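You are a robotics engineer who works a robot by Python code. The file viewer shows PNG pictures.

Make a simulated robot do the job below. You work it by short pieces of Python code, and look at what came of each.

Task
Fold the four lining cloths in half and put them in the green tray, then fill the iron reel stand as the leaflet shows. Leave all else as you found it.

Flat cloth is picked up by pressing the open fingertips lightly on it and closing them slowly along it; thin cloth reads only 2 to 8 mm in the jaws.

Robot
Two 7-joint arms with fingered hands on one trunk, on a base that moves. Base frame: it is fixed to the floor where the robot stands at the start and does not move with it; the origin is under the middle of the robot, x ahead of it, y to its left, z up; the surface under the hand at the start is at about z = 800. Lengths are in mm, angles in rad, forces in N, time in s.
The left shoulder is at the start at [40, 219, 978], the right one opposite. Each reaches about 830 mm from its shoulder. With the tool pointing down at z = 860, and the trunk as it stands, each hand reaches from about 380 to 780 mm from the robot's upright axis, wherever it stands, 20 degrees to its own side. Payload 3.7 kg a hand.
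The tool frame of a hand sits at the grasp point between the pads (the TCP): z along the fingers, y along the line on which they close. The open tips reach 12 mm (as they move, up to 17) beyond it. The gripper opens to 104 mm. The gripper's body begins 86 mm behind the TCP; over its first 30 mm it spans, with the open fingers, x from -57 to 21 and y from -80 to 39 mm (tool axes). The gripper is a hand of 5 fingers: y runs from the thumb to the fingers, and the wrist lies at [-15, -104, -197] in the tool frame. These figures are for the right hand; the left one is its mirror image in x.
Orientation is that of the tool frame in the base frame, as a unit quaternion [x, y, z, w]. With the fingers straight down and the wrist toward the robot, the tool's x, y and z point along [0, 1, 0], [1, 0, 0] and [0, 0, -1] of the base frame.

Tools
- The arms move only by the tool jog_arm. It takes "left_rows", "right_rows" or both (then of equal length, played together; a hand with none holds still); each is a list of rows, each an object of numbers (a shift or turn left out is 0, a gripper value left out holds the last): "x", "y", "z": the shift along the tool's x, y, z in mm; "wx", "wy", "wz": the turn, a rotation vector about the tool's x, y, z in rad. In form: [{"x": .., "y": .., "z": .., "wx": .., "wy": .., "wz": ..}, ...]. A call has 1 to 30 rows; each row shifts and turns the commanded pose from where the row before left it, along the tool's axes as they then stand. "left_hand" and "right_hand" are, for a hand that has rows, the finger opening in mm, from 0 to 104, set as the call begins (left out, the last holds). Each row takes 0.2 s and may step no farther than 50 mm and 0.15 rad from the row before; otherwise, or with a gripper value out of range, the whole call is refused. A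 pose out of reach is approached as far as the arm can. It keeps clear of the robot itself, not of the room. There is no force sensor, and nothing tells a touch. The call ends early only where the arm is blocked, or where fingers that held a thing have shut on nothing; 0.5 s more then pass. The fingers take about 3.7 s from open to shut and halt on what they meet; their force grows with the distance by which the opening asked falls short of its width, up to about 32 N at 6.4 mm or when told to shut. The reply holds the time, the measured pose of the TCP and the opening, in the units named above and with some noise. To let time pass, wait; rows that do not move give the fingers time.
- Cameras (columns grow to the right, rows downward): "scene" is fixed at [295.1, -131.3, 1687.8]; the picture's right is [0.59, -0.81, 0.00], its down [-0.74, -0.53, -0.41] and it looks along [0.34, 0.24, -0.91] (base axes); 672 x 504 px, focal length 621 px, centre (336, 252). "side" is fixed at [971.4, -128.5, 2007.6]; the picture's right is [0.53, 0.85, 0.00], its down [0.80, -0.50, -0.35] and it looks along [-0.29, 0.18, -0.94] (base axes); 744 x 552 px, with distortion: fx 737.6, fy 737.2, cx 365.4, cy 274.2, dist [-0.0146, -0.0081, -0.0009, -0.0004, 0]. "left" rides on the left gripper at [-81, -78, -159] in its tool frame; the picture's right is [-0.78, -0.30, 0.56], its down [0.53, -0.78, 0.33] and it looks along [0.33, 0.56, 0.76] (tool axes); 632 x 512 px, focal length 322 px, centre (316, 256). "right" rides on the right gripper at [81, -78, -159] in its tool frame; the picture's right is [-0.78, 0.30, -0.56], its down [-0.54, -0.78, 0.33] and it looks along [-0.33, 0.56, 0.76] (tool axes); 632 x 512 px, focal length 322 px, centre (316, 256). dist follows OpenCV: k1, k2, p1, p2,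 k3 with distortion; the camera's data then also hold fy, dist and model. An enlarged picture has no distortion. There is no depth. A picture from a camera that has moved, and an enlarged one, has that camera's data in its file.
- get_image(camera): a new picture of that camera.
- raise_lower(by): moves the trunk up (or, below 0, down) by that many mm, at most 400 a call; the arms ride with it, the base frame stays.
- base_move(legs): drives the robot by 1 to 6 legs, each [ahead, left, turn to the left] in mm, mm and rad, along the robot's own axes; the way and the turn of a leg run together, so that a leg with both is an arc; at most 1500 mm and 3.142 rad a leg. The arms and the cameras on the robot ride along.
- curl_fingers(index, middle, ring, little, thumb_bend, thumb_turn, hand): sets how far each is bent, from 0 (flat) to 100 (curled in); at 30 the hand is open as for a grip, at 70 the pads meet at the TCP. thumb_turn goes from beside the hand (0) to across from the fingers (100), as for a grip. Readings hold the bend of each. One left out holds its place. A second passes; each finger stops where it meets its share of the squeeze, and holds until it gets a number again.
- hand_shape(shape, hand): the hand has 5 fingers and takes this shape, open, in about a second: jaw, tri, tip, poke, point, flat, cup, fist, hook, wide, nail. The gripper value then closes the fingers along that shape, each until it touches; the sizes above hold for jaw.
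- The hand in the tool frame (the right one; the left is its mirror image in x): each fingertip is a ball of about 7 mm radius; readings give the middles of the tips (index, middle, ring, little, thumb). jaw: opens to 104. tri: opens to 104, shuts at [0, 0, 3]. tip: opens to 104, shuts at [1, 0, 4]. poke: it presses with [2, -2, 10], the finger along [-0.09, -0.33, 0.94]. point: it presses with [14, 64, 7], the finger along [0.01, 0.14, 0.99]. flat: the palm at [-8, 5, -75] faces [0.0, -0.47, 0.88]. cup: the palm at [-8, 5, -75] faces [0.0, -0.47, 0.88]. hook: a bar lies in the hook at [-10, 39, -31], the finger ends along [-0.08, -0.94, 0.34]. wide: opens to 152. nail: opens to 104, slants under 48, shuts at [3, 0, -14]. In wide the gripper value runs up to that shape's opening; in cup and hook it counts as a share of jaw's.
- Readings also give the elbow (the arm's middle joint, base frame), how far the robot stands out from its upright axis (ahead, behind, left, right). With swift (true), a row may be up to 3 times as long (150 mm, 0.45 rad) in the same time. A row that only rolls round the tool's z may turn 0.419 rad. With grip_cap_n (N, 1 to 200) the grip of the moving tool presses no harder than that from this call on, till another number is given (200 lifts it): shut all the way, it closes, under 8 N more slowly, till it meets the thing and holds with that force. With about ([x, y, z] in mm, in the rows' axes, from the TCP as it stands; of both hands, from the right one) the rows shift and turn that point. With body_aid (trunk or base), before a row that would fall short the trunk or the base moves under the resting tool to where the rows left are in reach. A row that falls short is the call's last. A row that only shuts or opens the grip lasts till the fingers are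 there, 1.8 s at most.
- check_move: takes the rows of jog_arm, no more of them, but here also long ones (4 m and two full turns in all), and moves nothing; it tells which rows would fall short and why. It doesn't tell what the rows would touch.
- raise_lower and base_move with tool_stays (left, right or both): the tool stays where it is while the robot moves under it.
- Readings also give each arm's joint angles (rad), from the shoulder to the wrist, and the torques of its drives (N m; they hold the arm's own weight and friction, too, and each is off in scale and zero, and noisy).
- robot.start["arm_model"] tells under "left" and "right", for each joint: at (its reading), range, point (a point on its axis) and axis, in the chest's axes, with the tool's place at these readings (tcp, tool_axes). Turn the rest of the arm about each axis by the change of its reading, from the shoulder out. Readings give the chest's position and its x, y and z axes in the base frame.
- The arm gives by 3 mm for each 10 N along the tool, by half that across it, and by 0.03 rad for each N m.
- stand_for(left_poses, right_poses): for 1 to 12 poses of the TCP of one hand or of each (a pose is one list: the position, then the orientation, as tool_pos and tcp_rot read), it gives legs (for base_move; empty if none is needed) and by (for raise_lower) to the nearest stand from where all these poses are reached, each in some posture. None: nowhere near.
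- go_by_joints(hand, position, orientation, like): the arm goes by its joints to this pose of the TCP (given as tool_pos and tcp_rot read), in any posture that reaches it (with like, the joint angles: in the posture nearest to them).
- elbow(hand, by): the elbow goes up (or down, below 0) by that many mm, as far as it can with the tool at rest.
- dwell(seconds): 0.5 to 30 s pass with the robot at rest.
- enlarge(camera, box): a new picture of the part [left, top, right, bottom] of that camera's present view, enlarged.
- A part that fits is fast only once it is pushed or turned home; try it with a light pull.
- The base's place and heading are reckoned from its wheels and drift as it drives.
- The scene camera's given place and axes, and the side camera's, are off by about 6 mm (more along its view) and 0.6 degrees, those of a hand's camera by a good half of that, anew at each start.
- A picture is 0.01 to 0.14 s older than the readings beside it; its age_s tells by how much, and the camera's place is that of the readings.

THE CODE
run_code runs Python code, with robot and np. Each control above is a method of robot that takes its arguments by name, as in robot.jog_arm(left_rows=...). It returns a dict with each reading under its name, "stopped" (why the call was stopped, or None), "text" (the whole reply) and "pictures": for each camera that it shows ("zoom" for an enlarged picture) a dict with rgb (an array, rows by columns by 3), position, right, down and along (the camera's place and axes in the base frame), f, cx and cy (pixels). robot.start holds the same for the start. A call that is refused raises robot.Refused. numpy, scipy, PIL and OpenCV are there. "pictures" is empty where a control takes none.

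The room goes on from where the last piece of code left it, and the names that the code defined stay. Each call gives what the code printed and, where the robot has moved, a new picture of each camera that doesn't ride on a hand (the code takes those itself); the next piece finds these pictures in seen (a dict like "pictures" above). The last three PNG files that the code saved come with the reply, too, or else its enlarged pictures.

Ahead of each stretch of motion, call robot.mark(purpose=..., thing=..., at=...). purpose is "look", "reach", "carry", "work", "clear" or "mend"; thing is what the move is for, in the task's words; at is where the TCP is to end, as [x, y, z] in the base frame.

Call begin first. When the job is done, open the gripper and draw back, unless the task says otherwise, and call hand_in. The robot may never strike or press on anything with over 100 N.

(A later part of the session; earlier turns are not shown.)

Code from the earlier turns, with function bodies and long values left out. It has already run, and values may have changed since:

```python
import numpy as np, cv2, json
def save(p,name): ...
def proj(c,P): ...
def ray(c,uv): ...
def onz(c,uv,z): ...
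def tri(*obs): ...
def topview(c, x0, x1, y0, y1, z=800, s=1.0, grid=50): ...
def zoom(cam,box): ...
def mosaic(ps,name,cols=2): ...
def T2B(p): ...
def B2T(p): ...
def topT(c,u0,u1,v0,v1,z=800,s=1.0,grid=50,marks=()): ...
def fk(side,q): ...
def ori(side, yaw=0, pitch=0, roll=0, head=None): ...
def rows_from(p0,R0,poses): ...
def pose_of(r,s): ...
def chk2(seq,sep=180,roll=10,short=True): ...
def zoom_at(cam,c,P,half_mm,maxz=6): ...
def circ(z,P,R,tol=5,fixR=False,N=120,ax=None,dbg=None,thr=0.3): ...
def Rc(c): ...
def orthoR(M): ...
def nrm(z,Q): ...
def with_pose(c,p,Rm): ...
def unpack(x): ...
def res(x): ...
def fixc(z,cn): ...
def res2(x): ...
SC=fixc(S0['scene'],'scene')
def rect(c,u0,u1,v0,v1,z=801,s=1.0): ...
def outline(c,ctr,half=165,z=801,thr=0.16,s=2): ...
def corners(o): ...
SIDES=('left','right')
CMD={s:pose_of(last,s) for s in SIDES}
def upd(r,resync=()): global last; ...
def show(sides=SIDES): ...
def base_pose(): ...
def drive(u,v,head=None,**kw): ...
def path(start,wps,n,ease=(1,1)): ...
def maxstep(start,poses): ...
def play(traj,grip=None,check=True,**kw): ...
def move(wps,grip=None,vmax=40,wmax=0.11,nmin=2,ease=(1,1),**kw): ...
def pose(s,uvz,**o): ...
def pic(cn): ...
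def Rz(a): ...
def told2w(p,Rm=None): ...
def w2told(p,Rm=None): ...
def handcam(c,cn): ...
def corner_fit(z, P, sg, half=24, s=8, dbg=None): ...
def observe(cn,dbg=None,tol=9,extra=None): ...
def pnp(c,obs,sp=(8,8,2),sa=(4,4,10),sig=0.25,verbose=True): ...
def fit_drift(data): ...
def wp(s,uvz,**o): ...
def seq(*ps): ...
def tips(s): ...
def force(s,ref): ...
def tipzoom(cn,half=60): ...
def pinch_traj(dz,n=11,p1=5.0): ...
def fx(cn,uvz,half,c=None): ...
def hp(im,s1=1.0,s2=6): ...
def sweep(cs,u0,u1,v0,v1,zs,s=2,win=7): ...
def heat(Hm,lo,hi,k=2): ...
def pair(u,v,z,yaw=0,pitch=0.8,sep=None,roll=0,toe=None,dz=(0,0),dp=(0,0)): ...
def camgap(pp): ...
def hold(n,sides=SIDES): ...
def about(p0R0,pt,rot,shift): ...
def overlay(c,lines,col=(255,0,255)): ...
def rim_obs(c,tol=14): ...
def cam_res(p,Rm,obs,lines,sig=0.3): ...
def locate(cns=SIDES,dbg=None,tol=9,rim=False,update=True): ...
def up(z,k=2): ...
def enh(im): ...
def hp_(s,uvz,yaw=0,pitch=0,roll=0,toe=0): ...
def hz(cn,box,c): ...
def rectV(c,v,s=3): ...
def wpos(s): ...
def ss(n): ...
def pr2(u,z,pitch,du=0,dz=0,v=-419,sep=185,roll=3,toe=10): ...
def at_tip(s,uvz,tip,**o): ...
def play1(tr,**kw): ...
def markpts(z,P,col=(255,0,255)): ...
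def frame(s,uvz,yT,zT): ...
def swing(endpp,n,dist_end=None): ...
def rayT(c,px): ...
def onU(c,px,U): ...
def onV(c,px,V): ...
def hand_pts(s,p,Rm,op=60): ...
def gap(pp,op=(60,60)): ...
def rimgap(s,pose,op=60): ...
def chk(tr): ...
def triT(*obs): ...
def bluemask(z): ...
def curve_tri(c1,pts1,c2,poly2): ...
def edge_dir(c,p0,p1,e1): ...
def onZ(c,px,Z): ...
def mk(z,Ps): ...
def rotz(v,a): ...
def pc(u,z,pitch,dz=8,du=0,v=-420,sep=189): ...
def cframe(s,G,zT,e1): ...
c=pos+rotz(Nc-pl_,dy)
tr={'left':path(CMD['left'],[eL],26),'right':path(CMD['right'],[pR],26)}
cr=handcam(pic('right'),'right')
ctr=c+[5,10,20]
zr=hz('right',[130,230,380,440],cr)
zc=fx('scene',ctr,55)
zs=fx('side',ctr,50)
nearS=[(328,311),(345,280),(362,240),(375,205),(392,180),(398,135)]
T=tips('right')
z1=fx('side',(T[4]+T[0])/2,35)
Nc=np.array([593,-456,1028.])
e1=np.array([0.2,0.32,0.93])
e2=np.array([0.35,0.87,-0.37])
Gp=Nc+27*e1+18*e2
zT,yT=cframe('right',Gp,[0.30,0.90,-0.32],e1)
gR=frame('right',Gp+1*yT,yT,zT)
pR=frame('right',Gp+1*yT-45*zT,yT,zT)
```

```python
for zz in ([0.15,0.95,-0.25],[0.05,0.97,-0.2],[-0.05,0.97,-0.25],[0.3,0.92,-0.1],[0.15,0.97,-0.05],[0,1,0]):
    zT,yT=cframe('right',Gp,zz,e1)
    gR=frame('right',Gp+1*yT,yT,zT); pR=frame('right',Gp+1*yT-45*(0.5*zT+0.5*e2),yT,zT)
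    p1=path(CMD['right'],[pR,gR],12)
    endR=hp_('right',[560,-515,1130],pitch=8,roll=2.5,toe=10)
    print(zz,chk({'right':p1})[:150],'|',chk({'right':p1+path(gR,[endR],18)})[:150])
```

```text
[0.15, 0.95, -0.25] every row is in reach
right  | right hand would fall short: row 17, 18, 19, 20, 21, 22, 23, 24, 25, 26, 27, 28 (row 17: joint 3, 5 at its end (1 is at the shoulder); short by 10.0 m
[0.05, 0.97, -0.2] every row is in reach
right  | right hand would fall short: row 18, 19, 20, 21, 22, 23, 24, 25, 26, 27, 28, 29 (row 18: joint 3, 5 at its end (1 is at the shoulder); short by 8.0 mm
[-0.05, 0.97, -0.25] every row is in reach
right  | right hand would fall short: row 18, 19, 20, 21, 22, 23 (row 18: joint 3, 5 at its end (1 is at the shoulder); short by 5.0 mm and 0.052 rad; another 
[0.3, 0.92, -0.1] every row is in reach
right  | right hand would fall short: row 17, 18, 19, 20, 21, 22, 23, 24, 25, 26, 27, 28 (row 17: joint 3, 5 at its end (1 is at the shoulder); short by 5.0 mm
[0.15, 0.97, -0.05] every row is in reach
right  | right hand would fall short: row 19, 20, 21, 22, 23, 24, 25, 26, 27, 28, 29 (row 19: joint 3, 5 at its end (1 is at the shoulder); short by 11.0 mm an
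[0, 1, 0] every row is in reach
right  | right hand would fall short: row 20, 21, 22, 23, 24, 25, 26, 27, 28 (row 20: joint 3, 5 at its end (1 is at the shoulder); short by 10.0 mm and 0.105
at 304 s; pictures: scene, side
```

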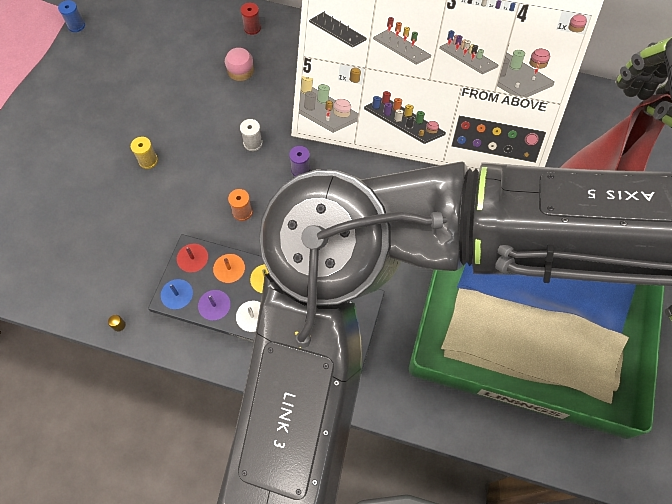

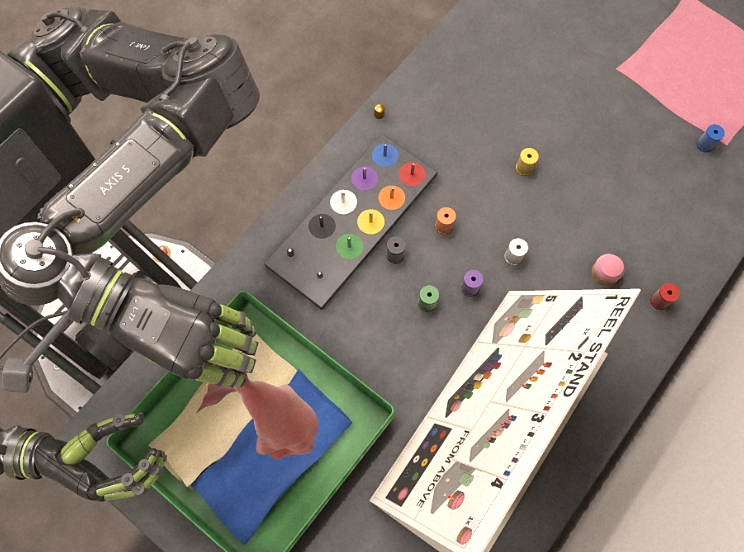

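```python
for zz in ([0.15,0.96,-0.2],[0.05,0.97,-0.2],[0.0,0.99,-0.12]):
  for via in ([-0.3,0.95,-0.05],[-0.2,0.97,-0.1]):
    zT,yT=cframe('right',Gp,zz,e1)
    gR=frame('right',Gp+1*yT,yT,zT); pR=frame('right',Gp+1*yT-45*(0.5*zT+0.5*e2),yT,zT)
    p1=path(CMD['right'],[pR,gR],8)
    z2,y2=cframe('right',Gp,via,[0,0,1]); v1=frame('right',[620,-450,1060],y2,z2)
    v2=hp_('right',[610,-495,1100],yaw=25,pitch=10,roll=50,toe=5)
    endR=hp_('right',[560,-515,1130],pitch=8,roll=2.5,toe=10)
    print(zz,via,chk({'right':p1+path(gR,[v1,v2,endR],22)})[:150])
```

```text
[0.15, 0.96, -0.2] [-0.3, 0.95, -0.05] every row is in reach
right 
[0.15, 0.96, -0.2] [-0.2, 0.97, -0.1] every row is in reach
right 
[0.05, 0.97, -0.2] [-0.3, 0.95, -0.05] every row is in reach
right 
[0.05, 0.97, -0.2] [-0.2, 0.97, -0.1] every row is in reach
right 
[0.0, 0.99, -0.12] [-0.3, 0.95, -0.05] every row is in reach
right 
[0.0, 0.99, -0.12] [-0.2, 0.97, -0.1] every row is in reach
right
at 304 s; pictures: scene, side
```

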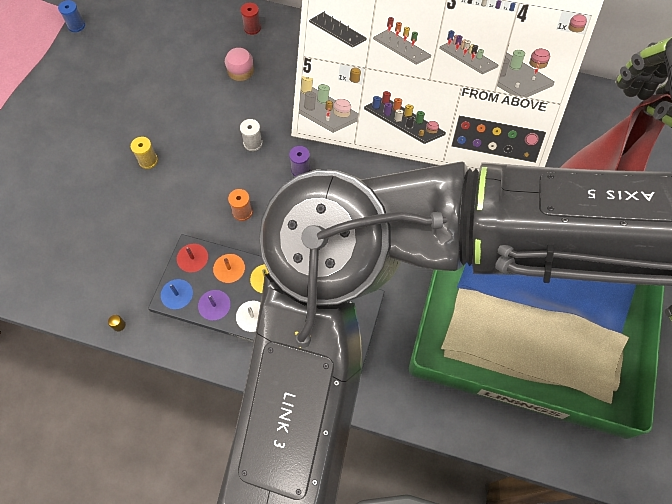

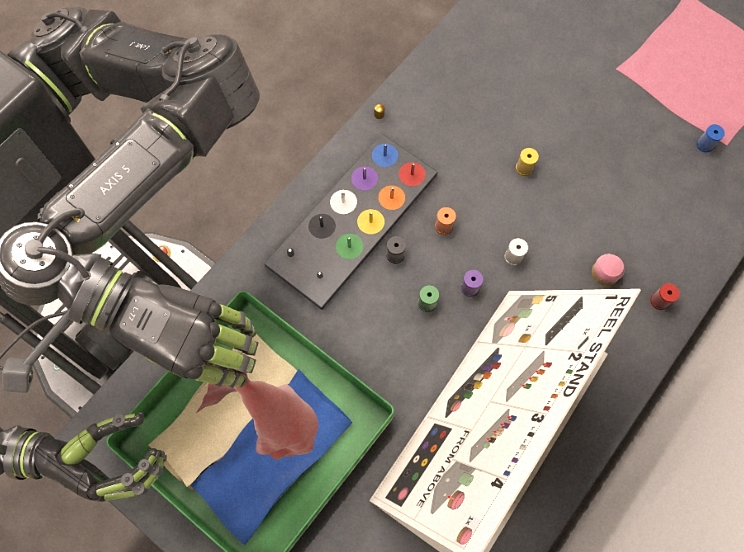

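```python
zT,yT=cframe('right',Gp,[0.08,0.97,-0.22],e1)
gR=frame('right',Gp-1*yT,yT,zT); pR=frame('right',Gp-2*yT-45*(0.5*zT+0.5*e2),yT,zT)
robot.mark(purpose='reach',thing='second corner of the red lining cloth',at=gR[0].tolist())
r=move({'right':[pR,gR]},vmax=16,wmax=0.12); show(['right'])
cr=handcam(pic('right'),'right')
mosaic([cr,hz('right',[215,230,405,410],cr),fx('side',Gp,45),pic('left')],'a.png')
```

```text
right T [ 591.6 -429.4 1048.9] err [-1.5 -0.1  0.3] rot mrad [ 3.2 -4.7  0.8] grip 37.0 elbowT [ 339.2 -838.7 1228.1]
   q [2.058, 0.824, -2.309, 2.119, 2.758, 0.375, 0.614] tq [14.05, -3.55, 5.5, 0.09, -0.23, 0.83, -0.05]
t 307.0 base T [  93.2 -396.8    0. ] 0.333 chest [  95.9 -397.7 1133.6]
at 307 s; pictures: scene, side, a.png
```

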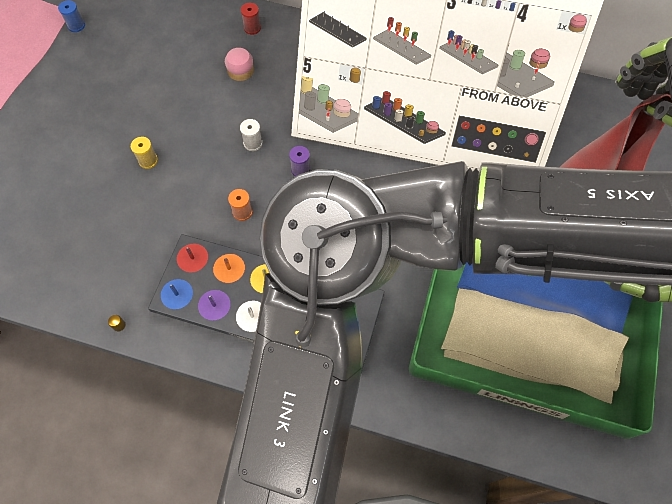

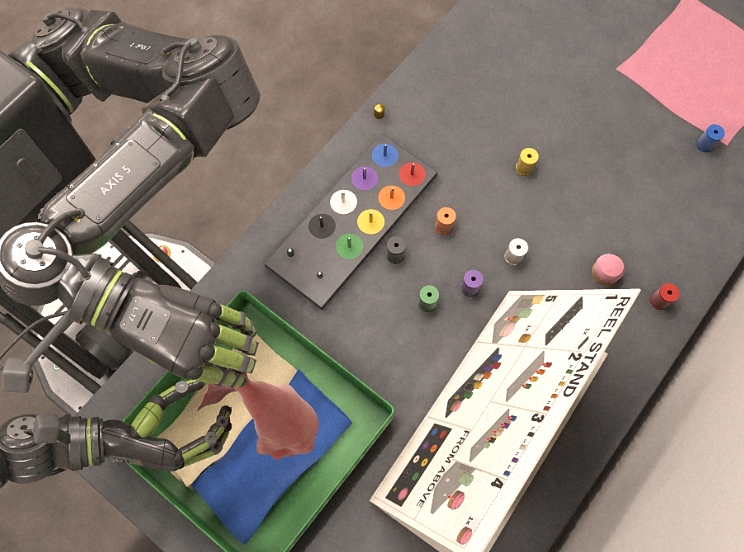

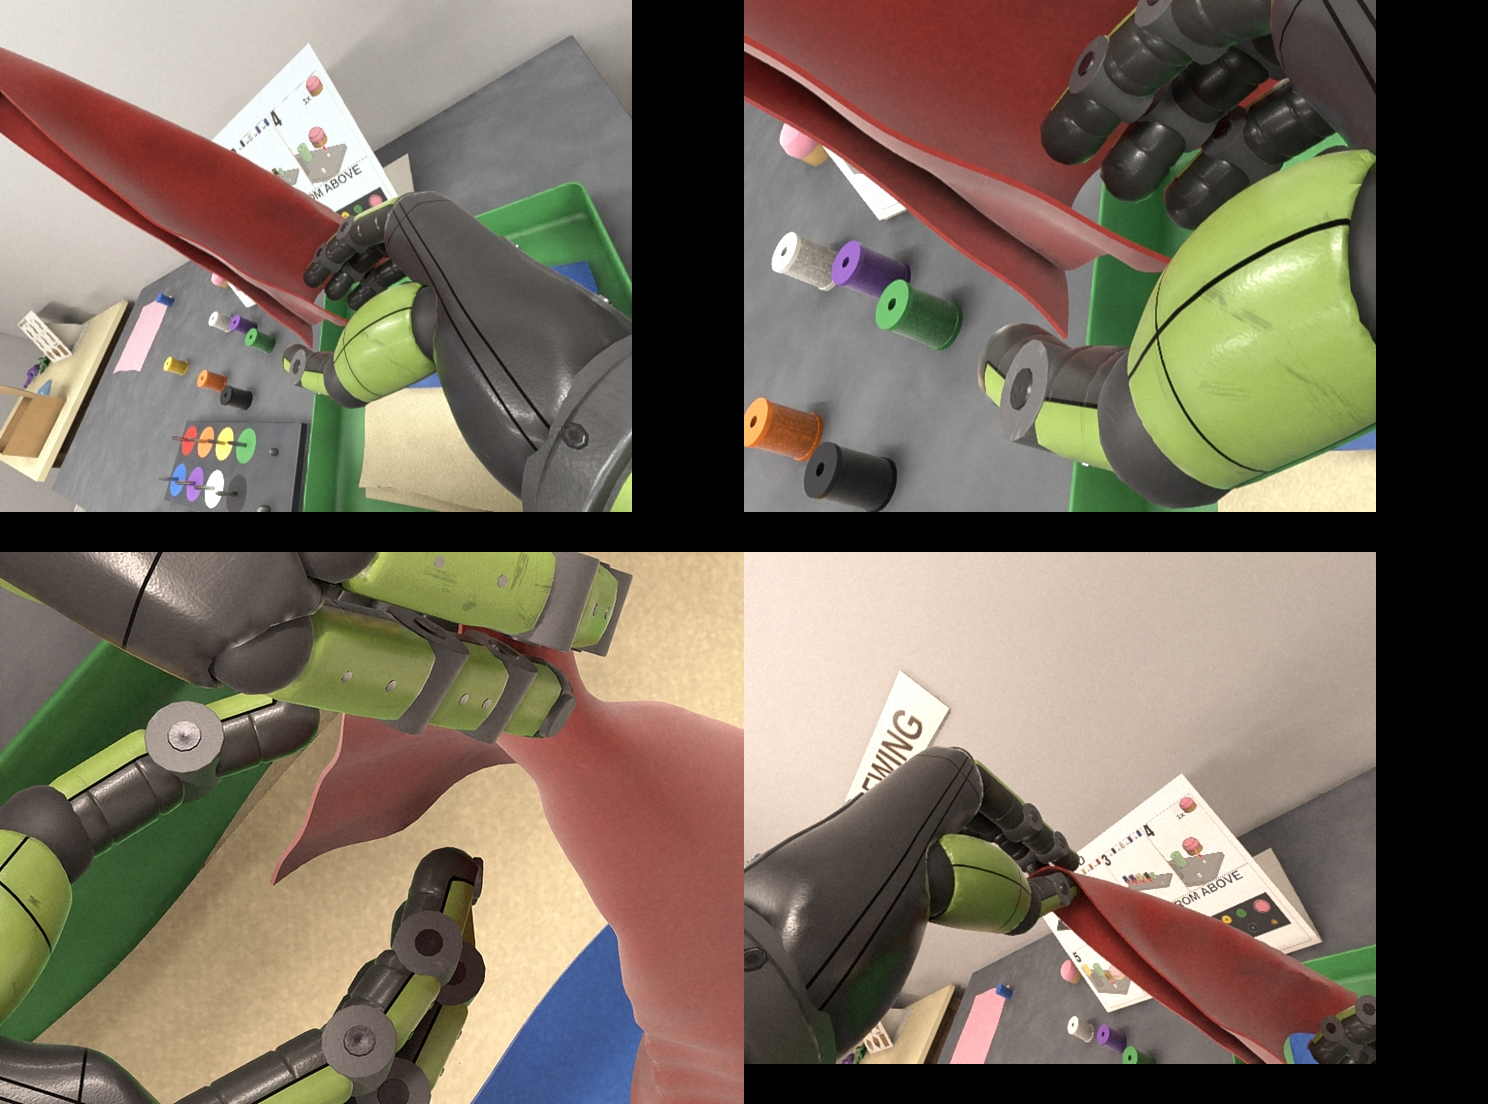

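```python
r=play({'right':[CMD['right']]*7},grip=0,grip_cap_n=8)
cr=handcam(pic('right'),'right')
mosaic([hz('right',[215,230,405,410],cr),fx('side',Gp,45)],'a.png')
print(wpos('left'),wpos('right'),np.linalg.norm(wpos('left')-wpos('right')))
end=pc(612,1085,5,dz=0,v=-424,sep=188)
tr=swing(end,26)
z2,y2=cframe('right',Gp,[-0.25,0.96,-0.1],[0,0,1]); v1=frame('right',[615,-455,1050],y2,z2); v2=hp_('right',[615,-495,1065],yaw=25,pitch=8,roll=50,toe=5)
pr_=path(CMD['right'],[v1,v2,end['right']],26)
tr['right']=[(a[0],b[1]) for a,b in zip(tr['right'],pr_)]
print([maxstep(CMD[s],tr[s]) for s in SIDES],chk(tr)); print([round(gap({s:tr[s][i] for s in SIDES},(0,0))) for i in range(26)])
```

```text
[ 660. -395. 1240.] [ 603.7 -431.6 1046.6] 204.69847198290205
[(np.float64(9.471677253588245), np.float64(0.03071292406960802)), (np.float64(6.390513806609904), np.float64(0.12397061598762059))] every row is in reach
left 
[103, 111, 123, 139, 156, 172, 172, 171, 170, 170, 166, 163, 161, 155, 146, 136, 124, 111, 97, 82, 66, 52, 39, 29, 22, 20]
at 311 s; pictures: scene, side, a.png
```

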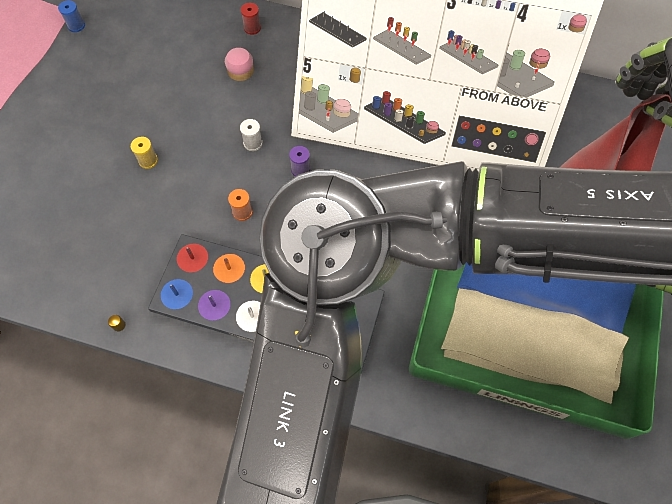

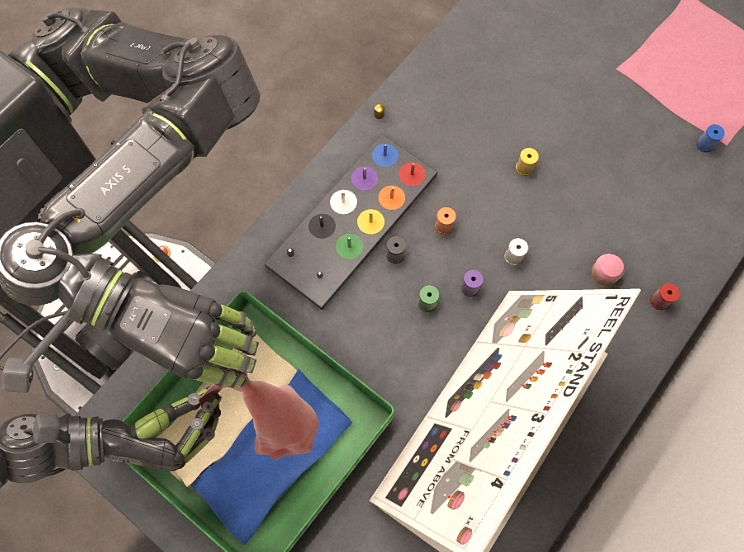

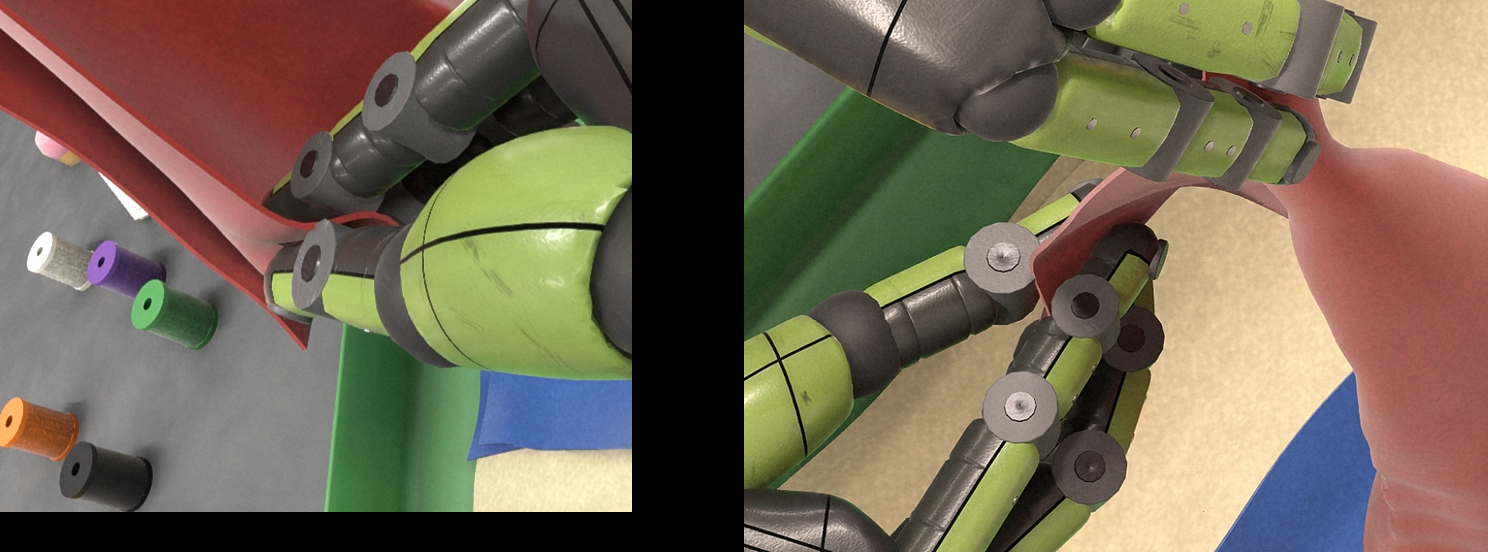

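```python
def pc(u,z,pitch,dz=0,du=0,v=-422,sep=196): return pr2(u,z,pitch,du=du,dz=dz,v=v,sep=sep,roll=2,toe=12)
end=pc(612,1090,5)
tr=swing(end,26); pr_=path(CMD['right'],[v1,v2,end['right']],26)
tr['right']=[(a[0],b[1]) for a,b in zip(tr['right'],pr_)]
robot.mark(purpose='work',thing='spread the red lining cloth',at=end['right'][0].tolist())
r=play(tr); show()
zc=fx('scene',[612,-420,950],150); zs=fx('side',[612,-420,950],150)
mosaic([pic('left'),pic('right'),zc,zs],'a.png')
```

```text
left T [ 602.9 -321.8 1089.6] err [-0.7  0.1  1.1] rot mrad [ 4.8 -1.4  3.5] grip 0.0 elbowT [ 403.9  -15.2 1174.1]
   q [1.691, 0.595, -1.237, 1.881, 1.152, -1.536, 1.014] tq [15.5, -0.35, 7.64, -0.88, -0.65, 0.43, 0.15]
right T [ 598.2 -517.2 1092.6] err [-1.5  0.6  0.6] rot mrad [-4.1  2.1 -0.9] grip 0.0 elbowT [ 366.5 -818.6 1208.2]
   q [1.866, 0.754, -1.44, 1.934, 1.271, -1.396, 1.026] tq [14.56, -1.77, 6.49, -0.97, -0.56, 0.56, 0.03]
t 316.4 base T [  93.2 -396.8    0. ] 0.333 chest [  96.  -396.6 1134.4]
at 317 s; pictures: scene, side, a.png
```

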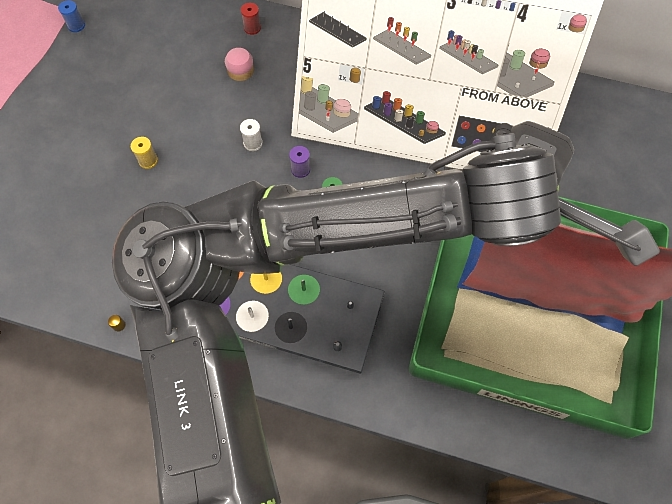

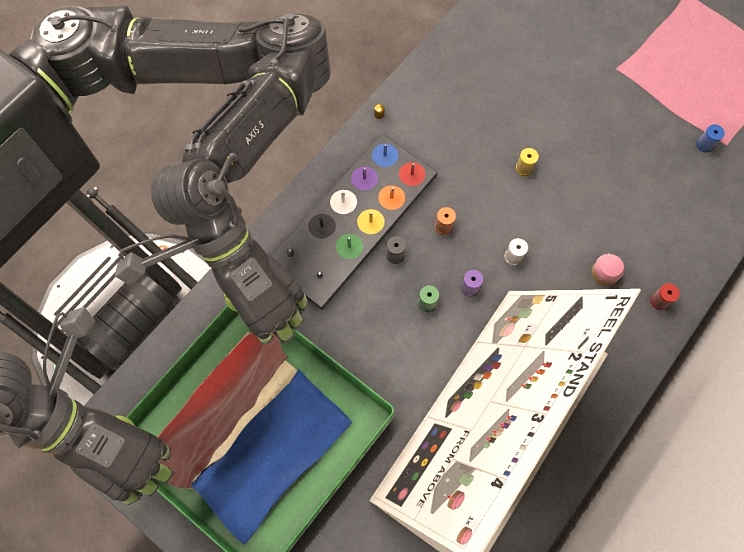

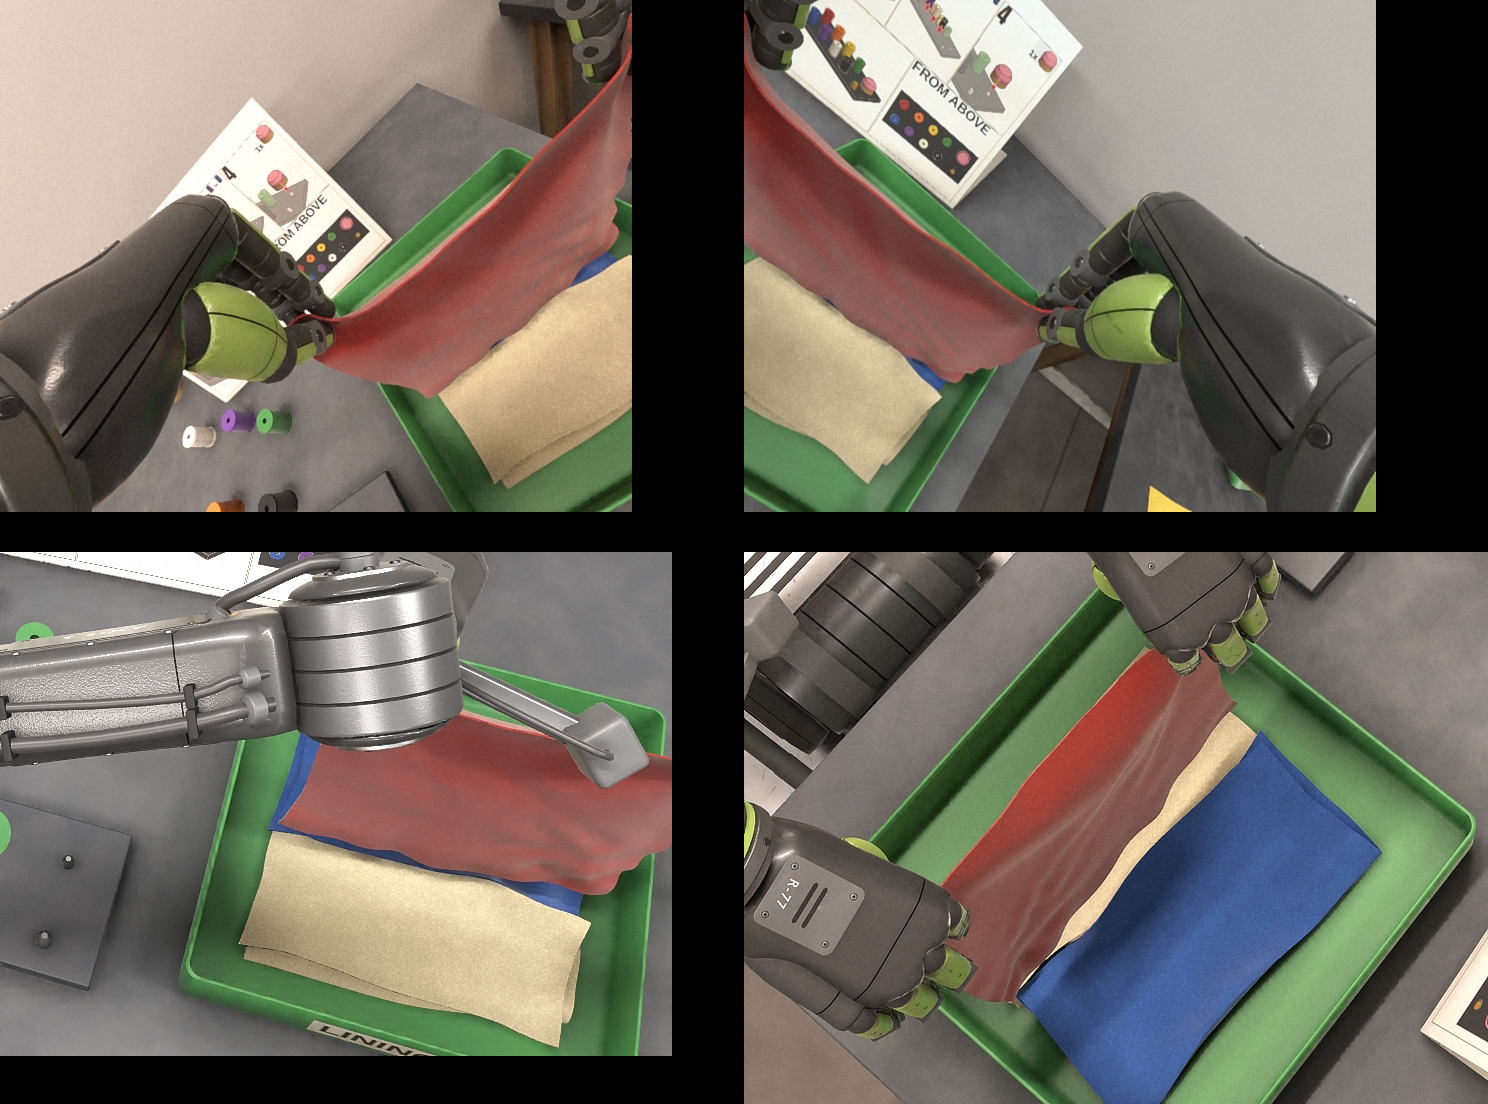

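```python
zc=fx('scene',[600,-420,860],105); zs=fx('side',[600,-420,860],100)
cl=handcam(pic('left'),'left'); cr=handcam(pic('right'),'right')
print(triT((cl,(436,397)),(SC if False else zc,proj(zc,T2B([596,-300,850])))) if False else '')
mosaic([enh(np.asarray(z['rgb'])) for z in (zc,zs,hz('right',[130,300,280,420],cr),fx('scene',[600,-540,865],40))],'a.png')
```

```text
at 317 s; pictures: a.png
```

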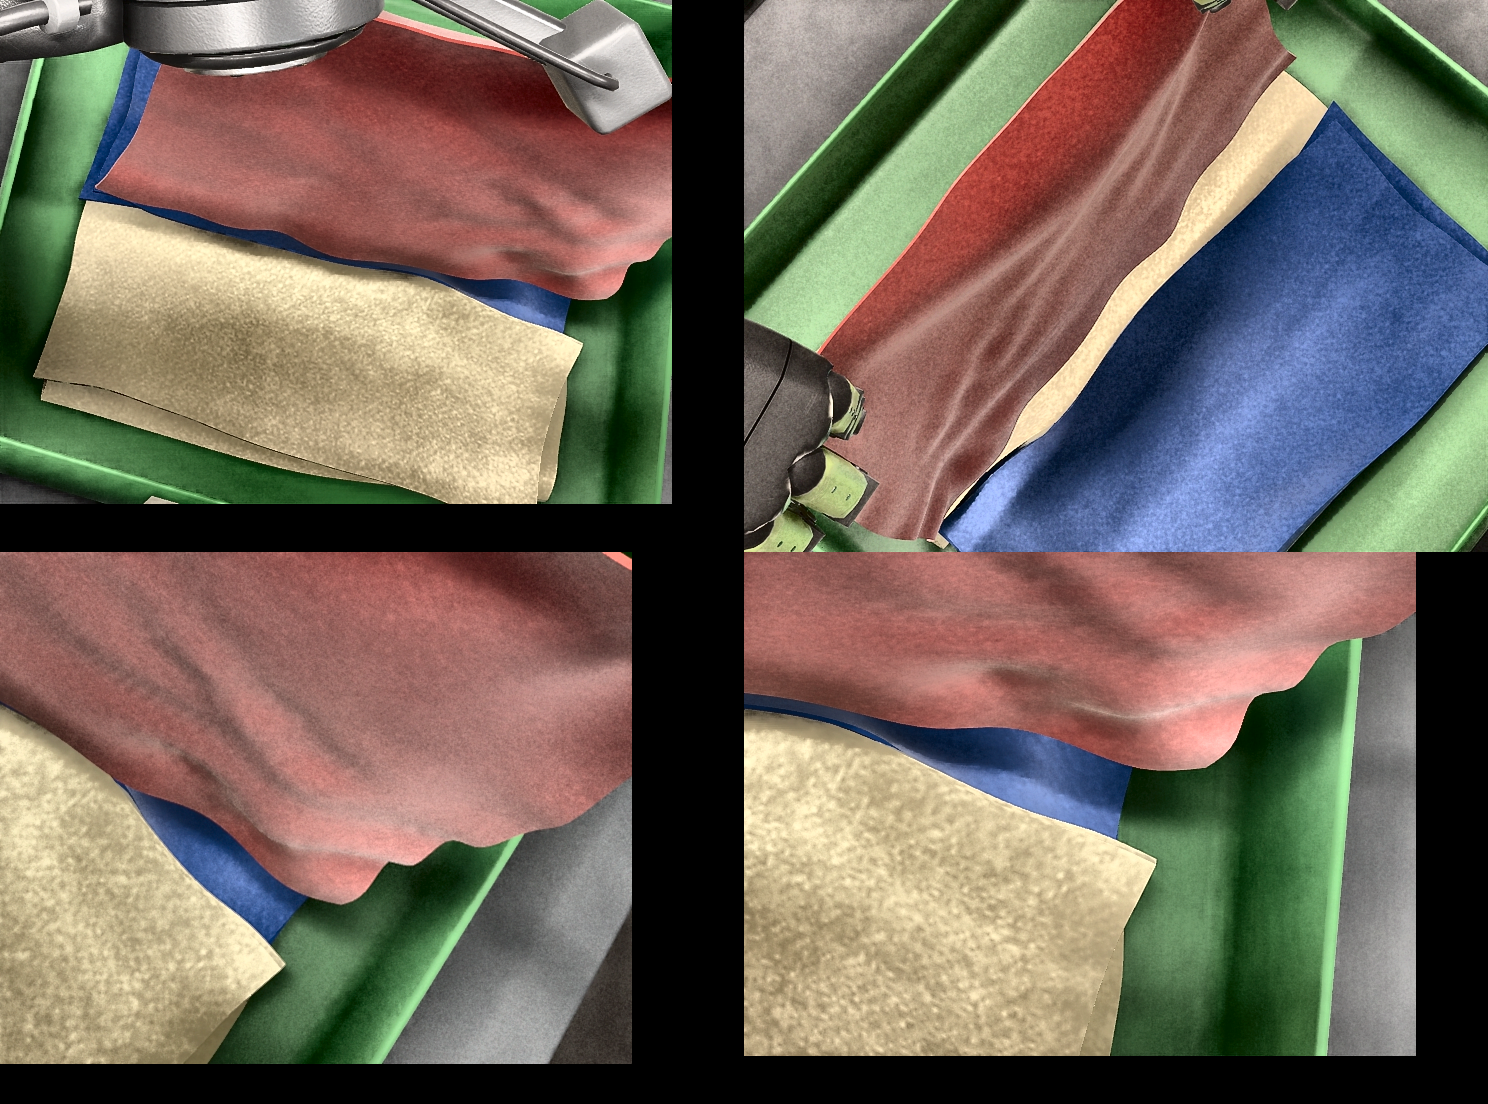

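```python
print(triT((zc,(96,188)),(zs,(552,58))),triT((zc,(608,298)),(zs,(190,541))))
bot=[(552,58),(510,105),(470,160),(445,195),(432,230),(380,285),(350,330),(300,388),(270,425),(225,485),(190,541)]
Bt=curve_tri(zc,[(170,211),(250,230),(330,255),(410,270),(490,280),(550,288)],zs,bot)
```

```text
(array([ 598.5, -302.3,  861.5]), [0.2, 0.2]) (array([ 613.8, -547.1,  861.1]), [0.4, 0.4])
(170, 211) [495. 126.] [ 598.1 -339.8  858.8] [0.1, 0.1]
(250, 230) [441. 205.] [ 601.6 -379.5  854.5] [0.1, 0.1]
(330, 255) [381. 284.] [ 602.5 -420.4  848.6] [0.1, 0.1]
(410, 270) [325. 359.] [ 605.4 -458.4  850.2] [0.0, 0.0]
(490, 280) [269. 426.] [ 607.6 -493.1  858.9] [0.2, 0.2]
(550, 288) [228. 481.] [ 610.2 -519.8  862.5] [0.2, 0.2]
at 317 s; pictures: none, as the robot has not moved
```

```python
W=[pc(616,1066,3),pc(632,1052,2),pc(655,1038,2),pc(680,1021,3),pc(712,995,4),pc(742,963,8),pc(755,942,12)]
robot.mark(purpose='work',thing='fold the red lining cloth into the green tray',at=W[-1]['right'][0].tolist())
r=move({s:[w[s] for w in W] for s in SIDES},vmax=15)
zs=fx('side',[690,-420,810],110); zc=fx('scene',[690,-420,810],120)
mosaic([pic('left'),pic('right')],'a.png')
mosaic([np.asarray(topT(z,590,790,-590,-250,z=815,s=2.2)) for z in (zs,zc)],'b.png',cols=1)
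```

```text
at 322 s; pictures: scene, side, a.png, b.png
```

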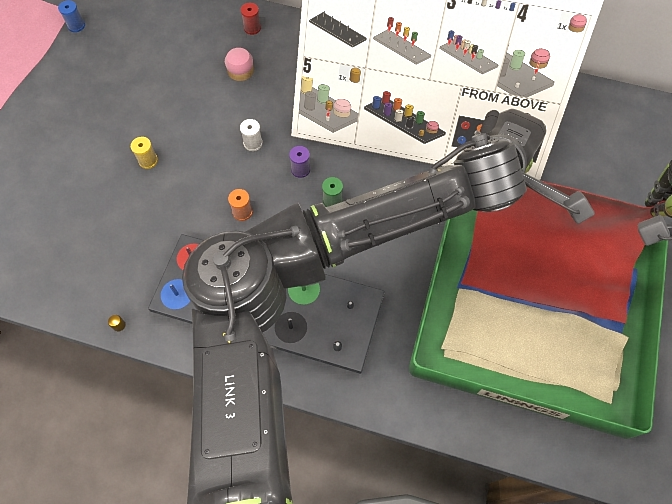

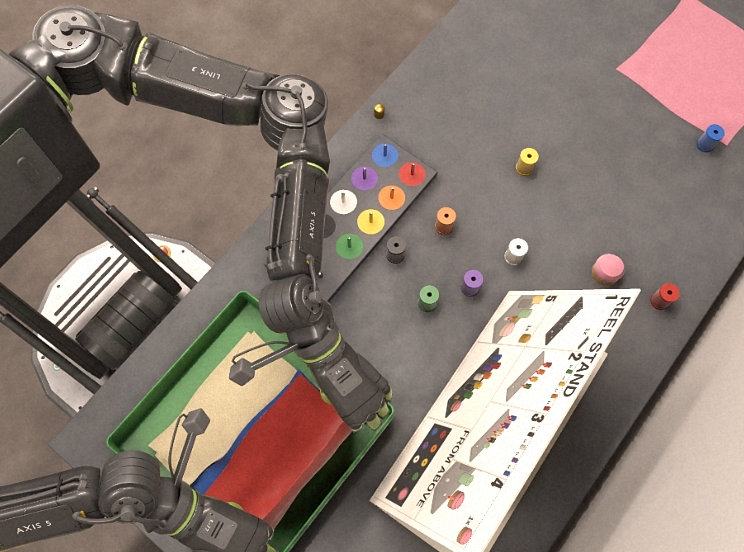

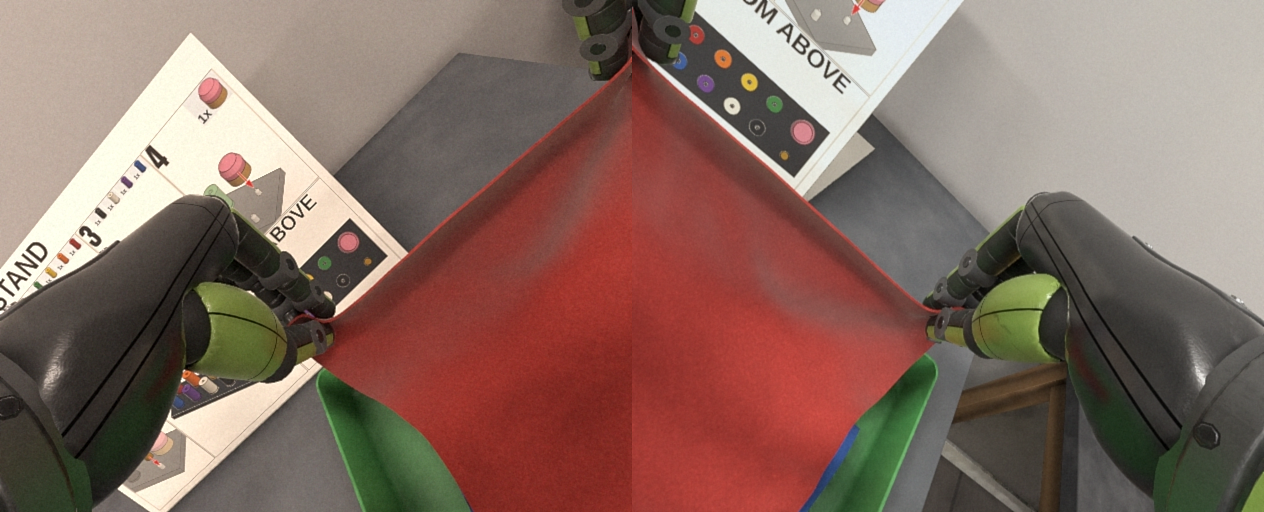

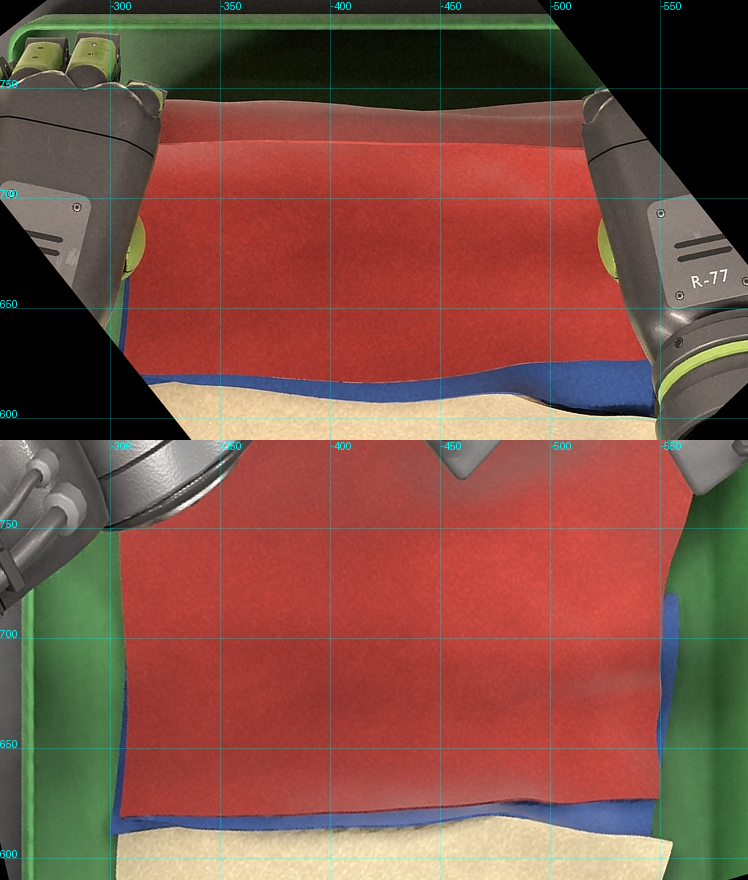

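```python
W=[pc(737,932,17,v=-423),pc(708,907,23,v=-424),pc(677,873,28,v=-424,du=-4),pc(654,851,30,v=-424,du=-8),pc(646,845,30,v=-424,du=-9)]
print([[round(rimgap(s,w[s],24)) for s in SIDES] for w in W],camgap(W[-1]))
robot.mark(purpose='work',thing='fold the red lining cloth into the green tray',at=W[-1]['right'][0].tolist())
r=move({s:[w[s] for w in W] for s in SIDES},vmax=15)
show()
zs=fx('side',[690,-420,810],110); zc=fx('scene',[690,-420,810],120)
mosaic([pic('left'),pic('right')],'a.png')
mosaic([np.asarray(topT(z,590,790,-590,-250,z=820,s=2.2)) for z in (zs,zc)],'b.png',cols=1)
```

```text
[[68, 68], [59, 54], [36, 30], [20, 14], [16, 10]] 76.92072990666333
left T [ 627.1 -324.1  844.6] err [-1.4  0.3  1.1] rot mrad [6.5 6.2 1.8] grip 0.0 elbowT [ 358.9    1.6 1000.1]
   q [1.026, 0.66, -1.513, 1.99, -0.093, -1.157, 1.388] tq [13.93, 1.7, 7.44, 2.38, -0.9, 0.03, 0.06]
right T [ 633.3 -520.7  847.5] err [-0.4 -0.3  0.5] rot mrad [-0.4 -2.8  1.2] grip 0.0 elbowT [ 347.3 -827.8 1035.1]
   q [1.138, 0.794, -1.637, 2.019, -0.093, -1.091, 1.508] tq [13.37, 1.63, 5.72, 2.56, -0.85, -0.06, 0.04]
t 325.0 base T [  93.2 -396.8    0. ] 0.333 chest [  95.6 -396.6 1134.3]
at 325 s; pictures: scene, side, a.png, b.png
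```

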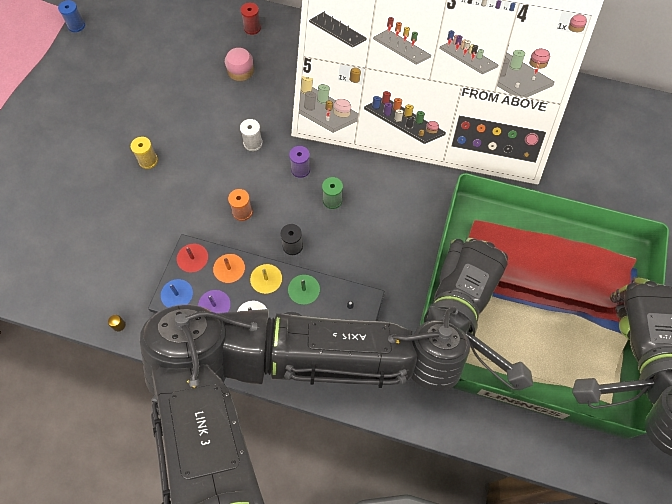

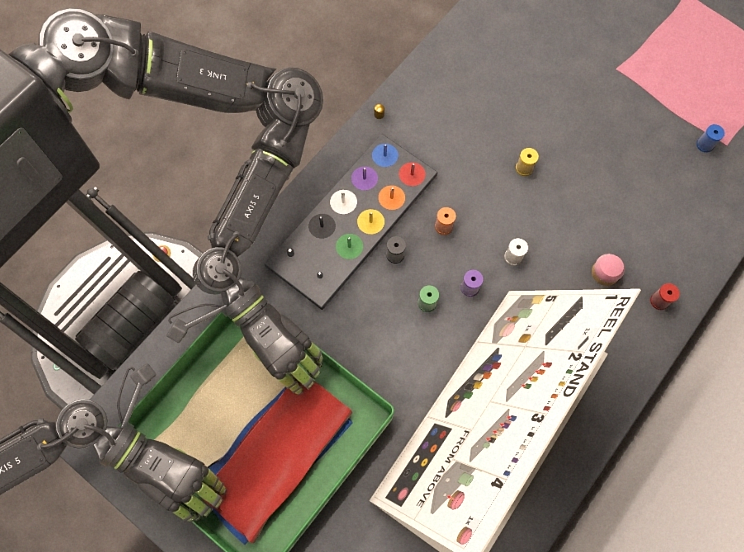

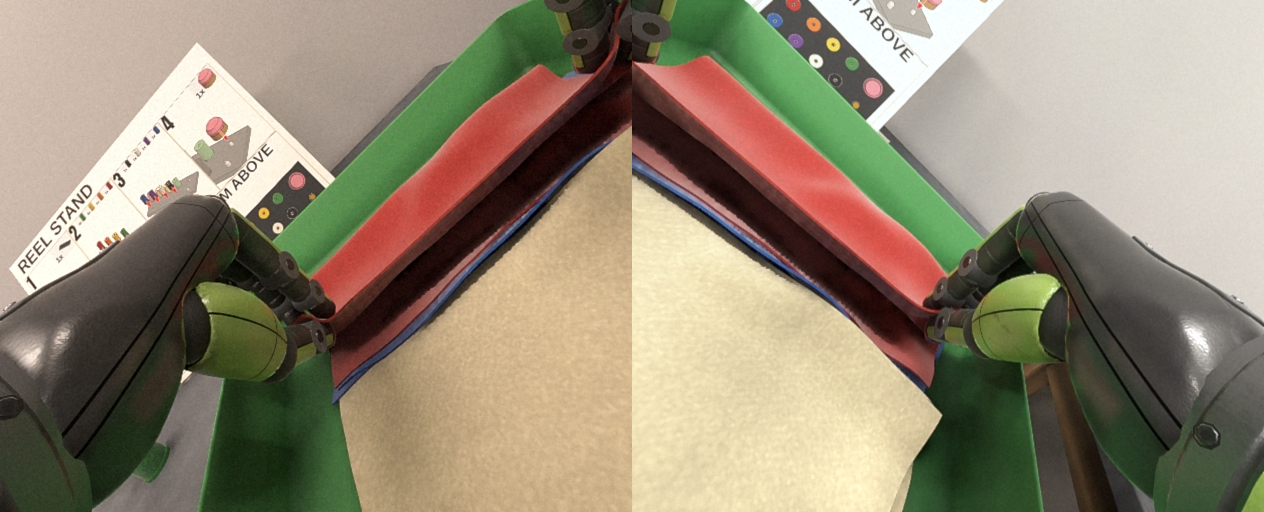

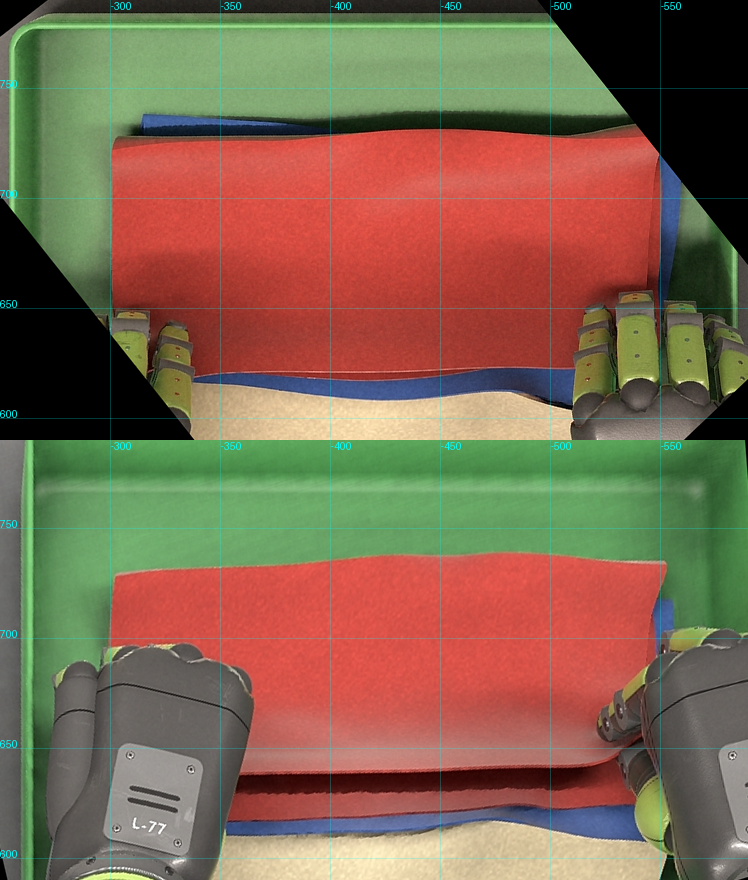

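```python
W=[pc(631,855,28,v=-423,du=-9),pc(606,893,22,v=-420,du=-5),pr2(600,950,10,v=-400,sep=215,roll=3,toe=10)]
tvL=hp_('left',[600,-190,1030],pitch=8,roll=25,toe=10); tvR=hp_('right',[670,-415,945],pitch=0.3,toe=0)
tr={s:[CMD[s]]*3+path(CMD[s],[w[s] for w in W]+[tvL if s=='left' else tvR],17,ease=(1.3,1)) for s in SIDES}
print([maxstep(CMD[s],tr[s]) for s in SIDES],min(gap({s:tr[s][i] for s in SIDES},(30,30)) for i in range(20)))
robot.mark(purpose='clear',thing='red lining cloth',at=tvR[0].tolist())
r=play(tr,grip=30); show()
zs=fx('side',[620,-420,810],150); zc=fx('scene',[600,-420,810],150)
mosaic([pic('left'),pic('right')],'a.png')
mosaic([np.asarray(topT(z,460,790,-590,-250,z=815,s=2.2)) for z in (zs,zc)],'b.png',cols=2)
```

```text
[(np.float64(21.102589662328377), np.float64(0.08257816998084083)), (np.float64(22.281237321549828), np.float64(0.07169096123878689))] 32.76964488648912
left T [ 593.4 -188.2 1029.5] err [-0.8 -0.6  1. ] rot mrad [ 1.7  2.4 -1.2] grip 29.9 elbowT [ 257.6  114.1 1107.9]
   q [1.271, 1.215, -1.059, 2.032, 1.365, -0.904, 0.757] tq [11.4, 2.65, 8.04, 0.06, -0.26, 0.93, 0.11]
right T [ 659.4 -414.   947.2] err [-0.4 -0.1  0.2] rot mrad [-0.9 -0.3  1.4] grip 30.6 elbowT [ 439.5 -699.1 1126. ]
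   q [1.532, 0.33, -1.491, 1.581, 0.911, -1.442, 1.286] tq [17.28, -0.77, 6.16, 0.95, -0.65, 0.28, 0.03]
t 330.7 base T [  93.1 -396.8    0. ] 0.333 chest [  95.7 -395.2 1135.7]
at 331 s; pictures: scene, side, a.png, b.png
```

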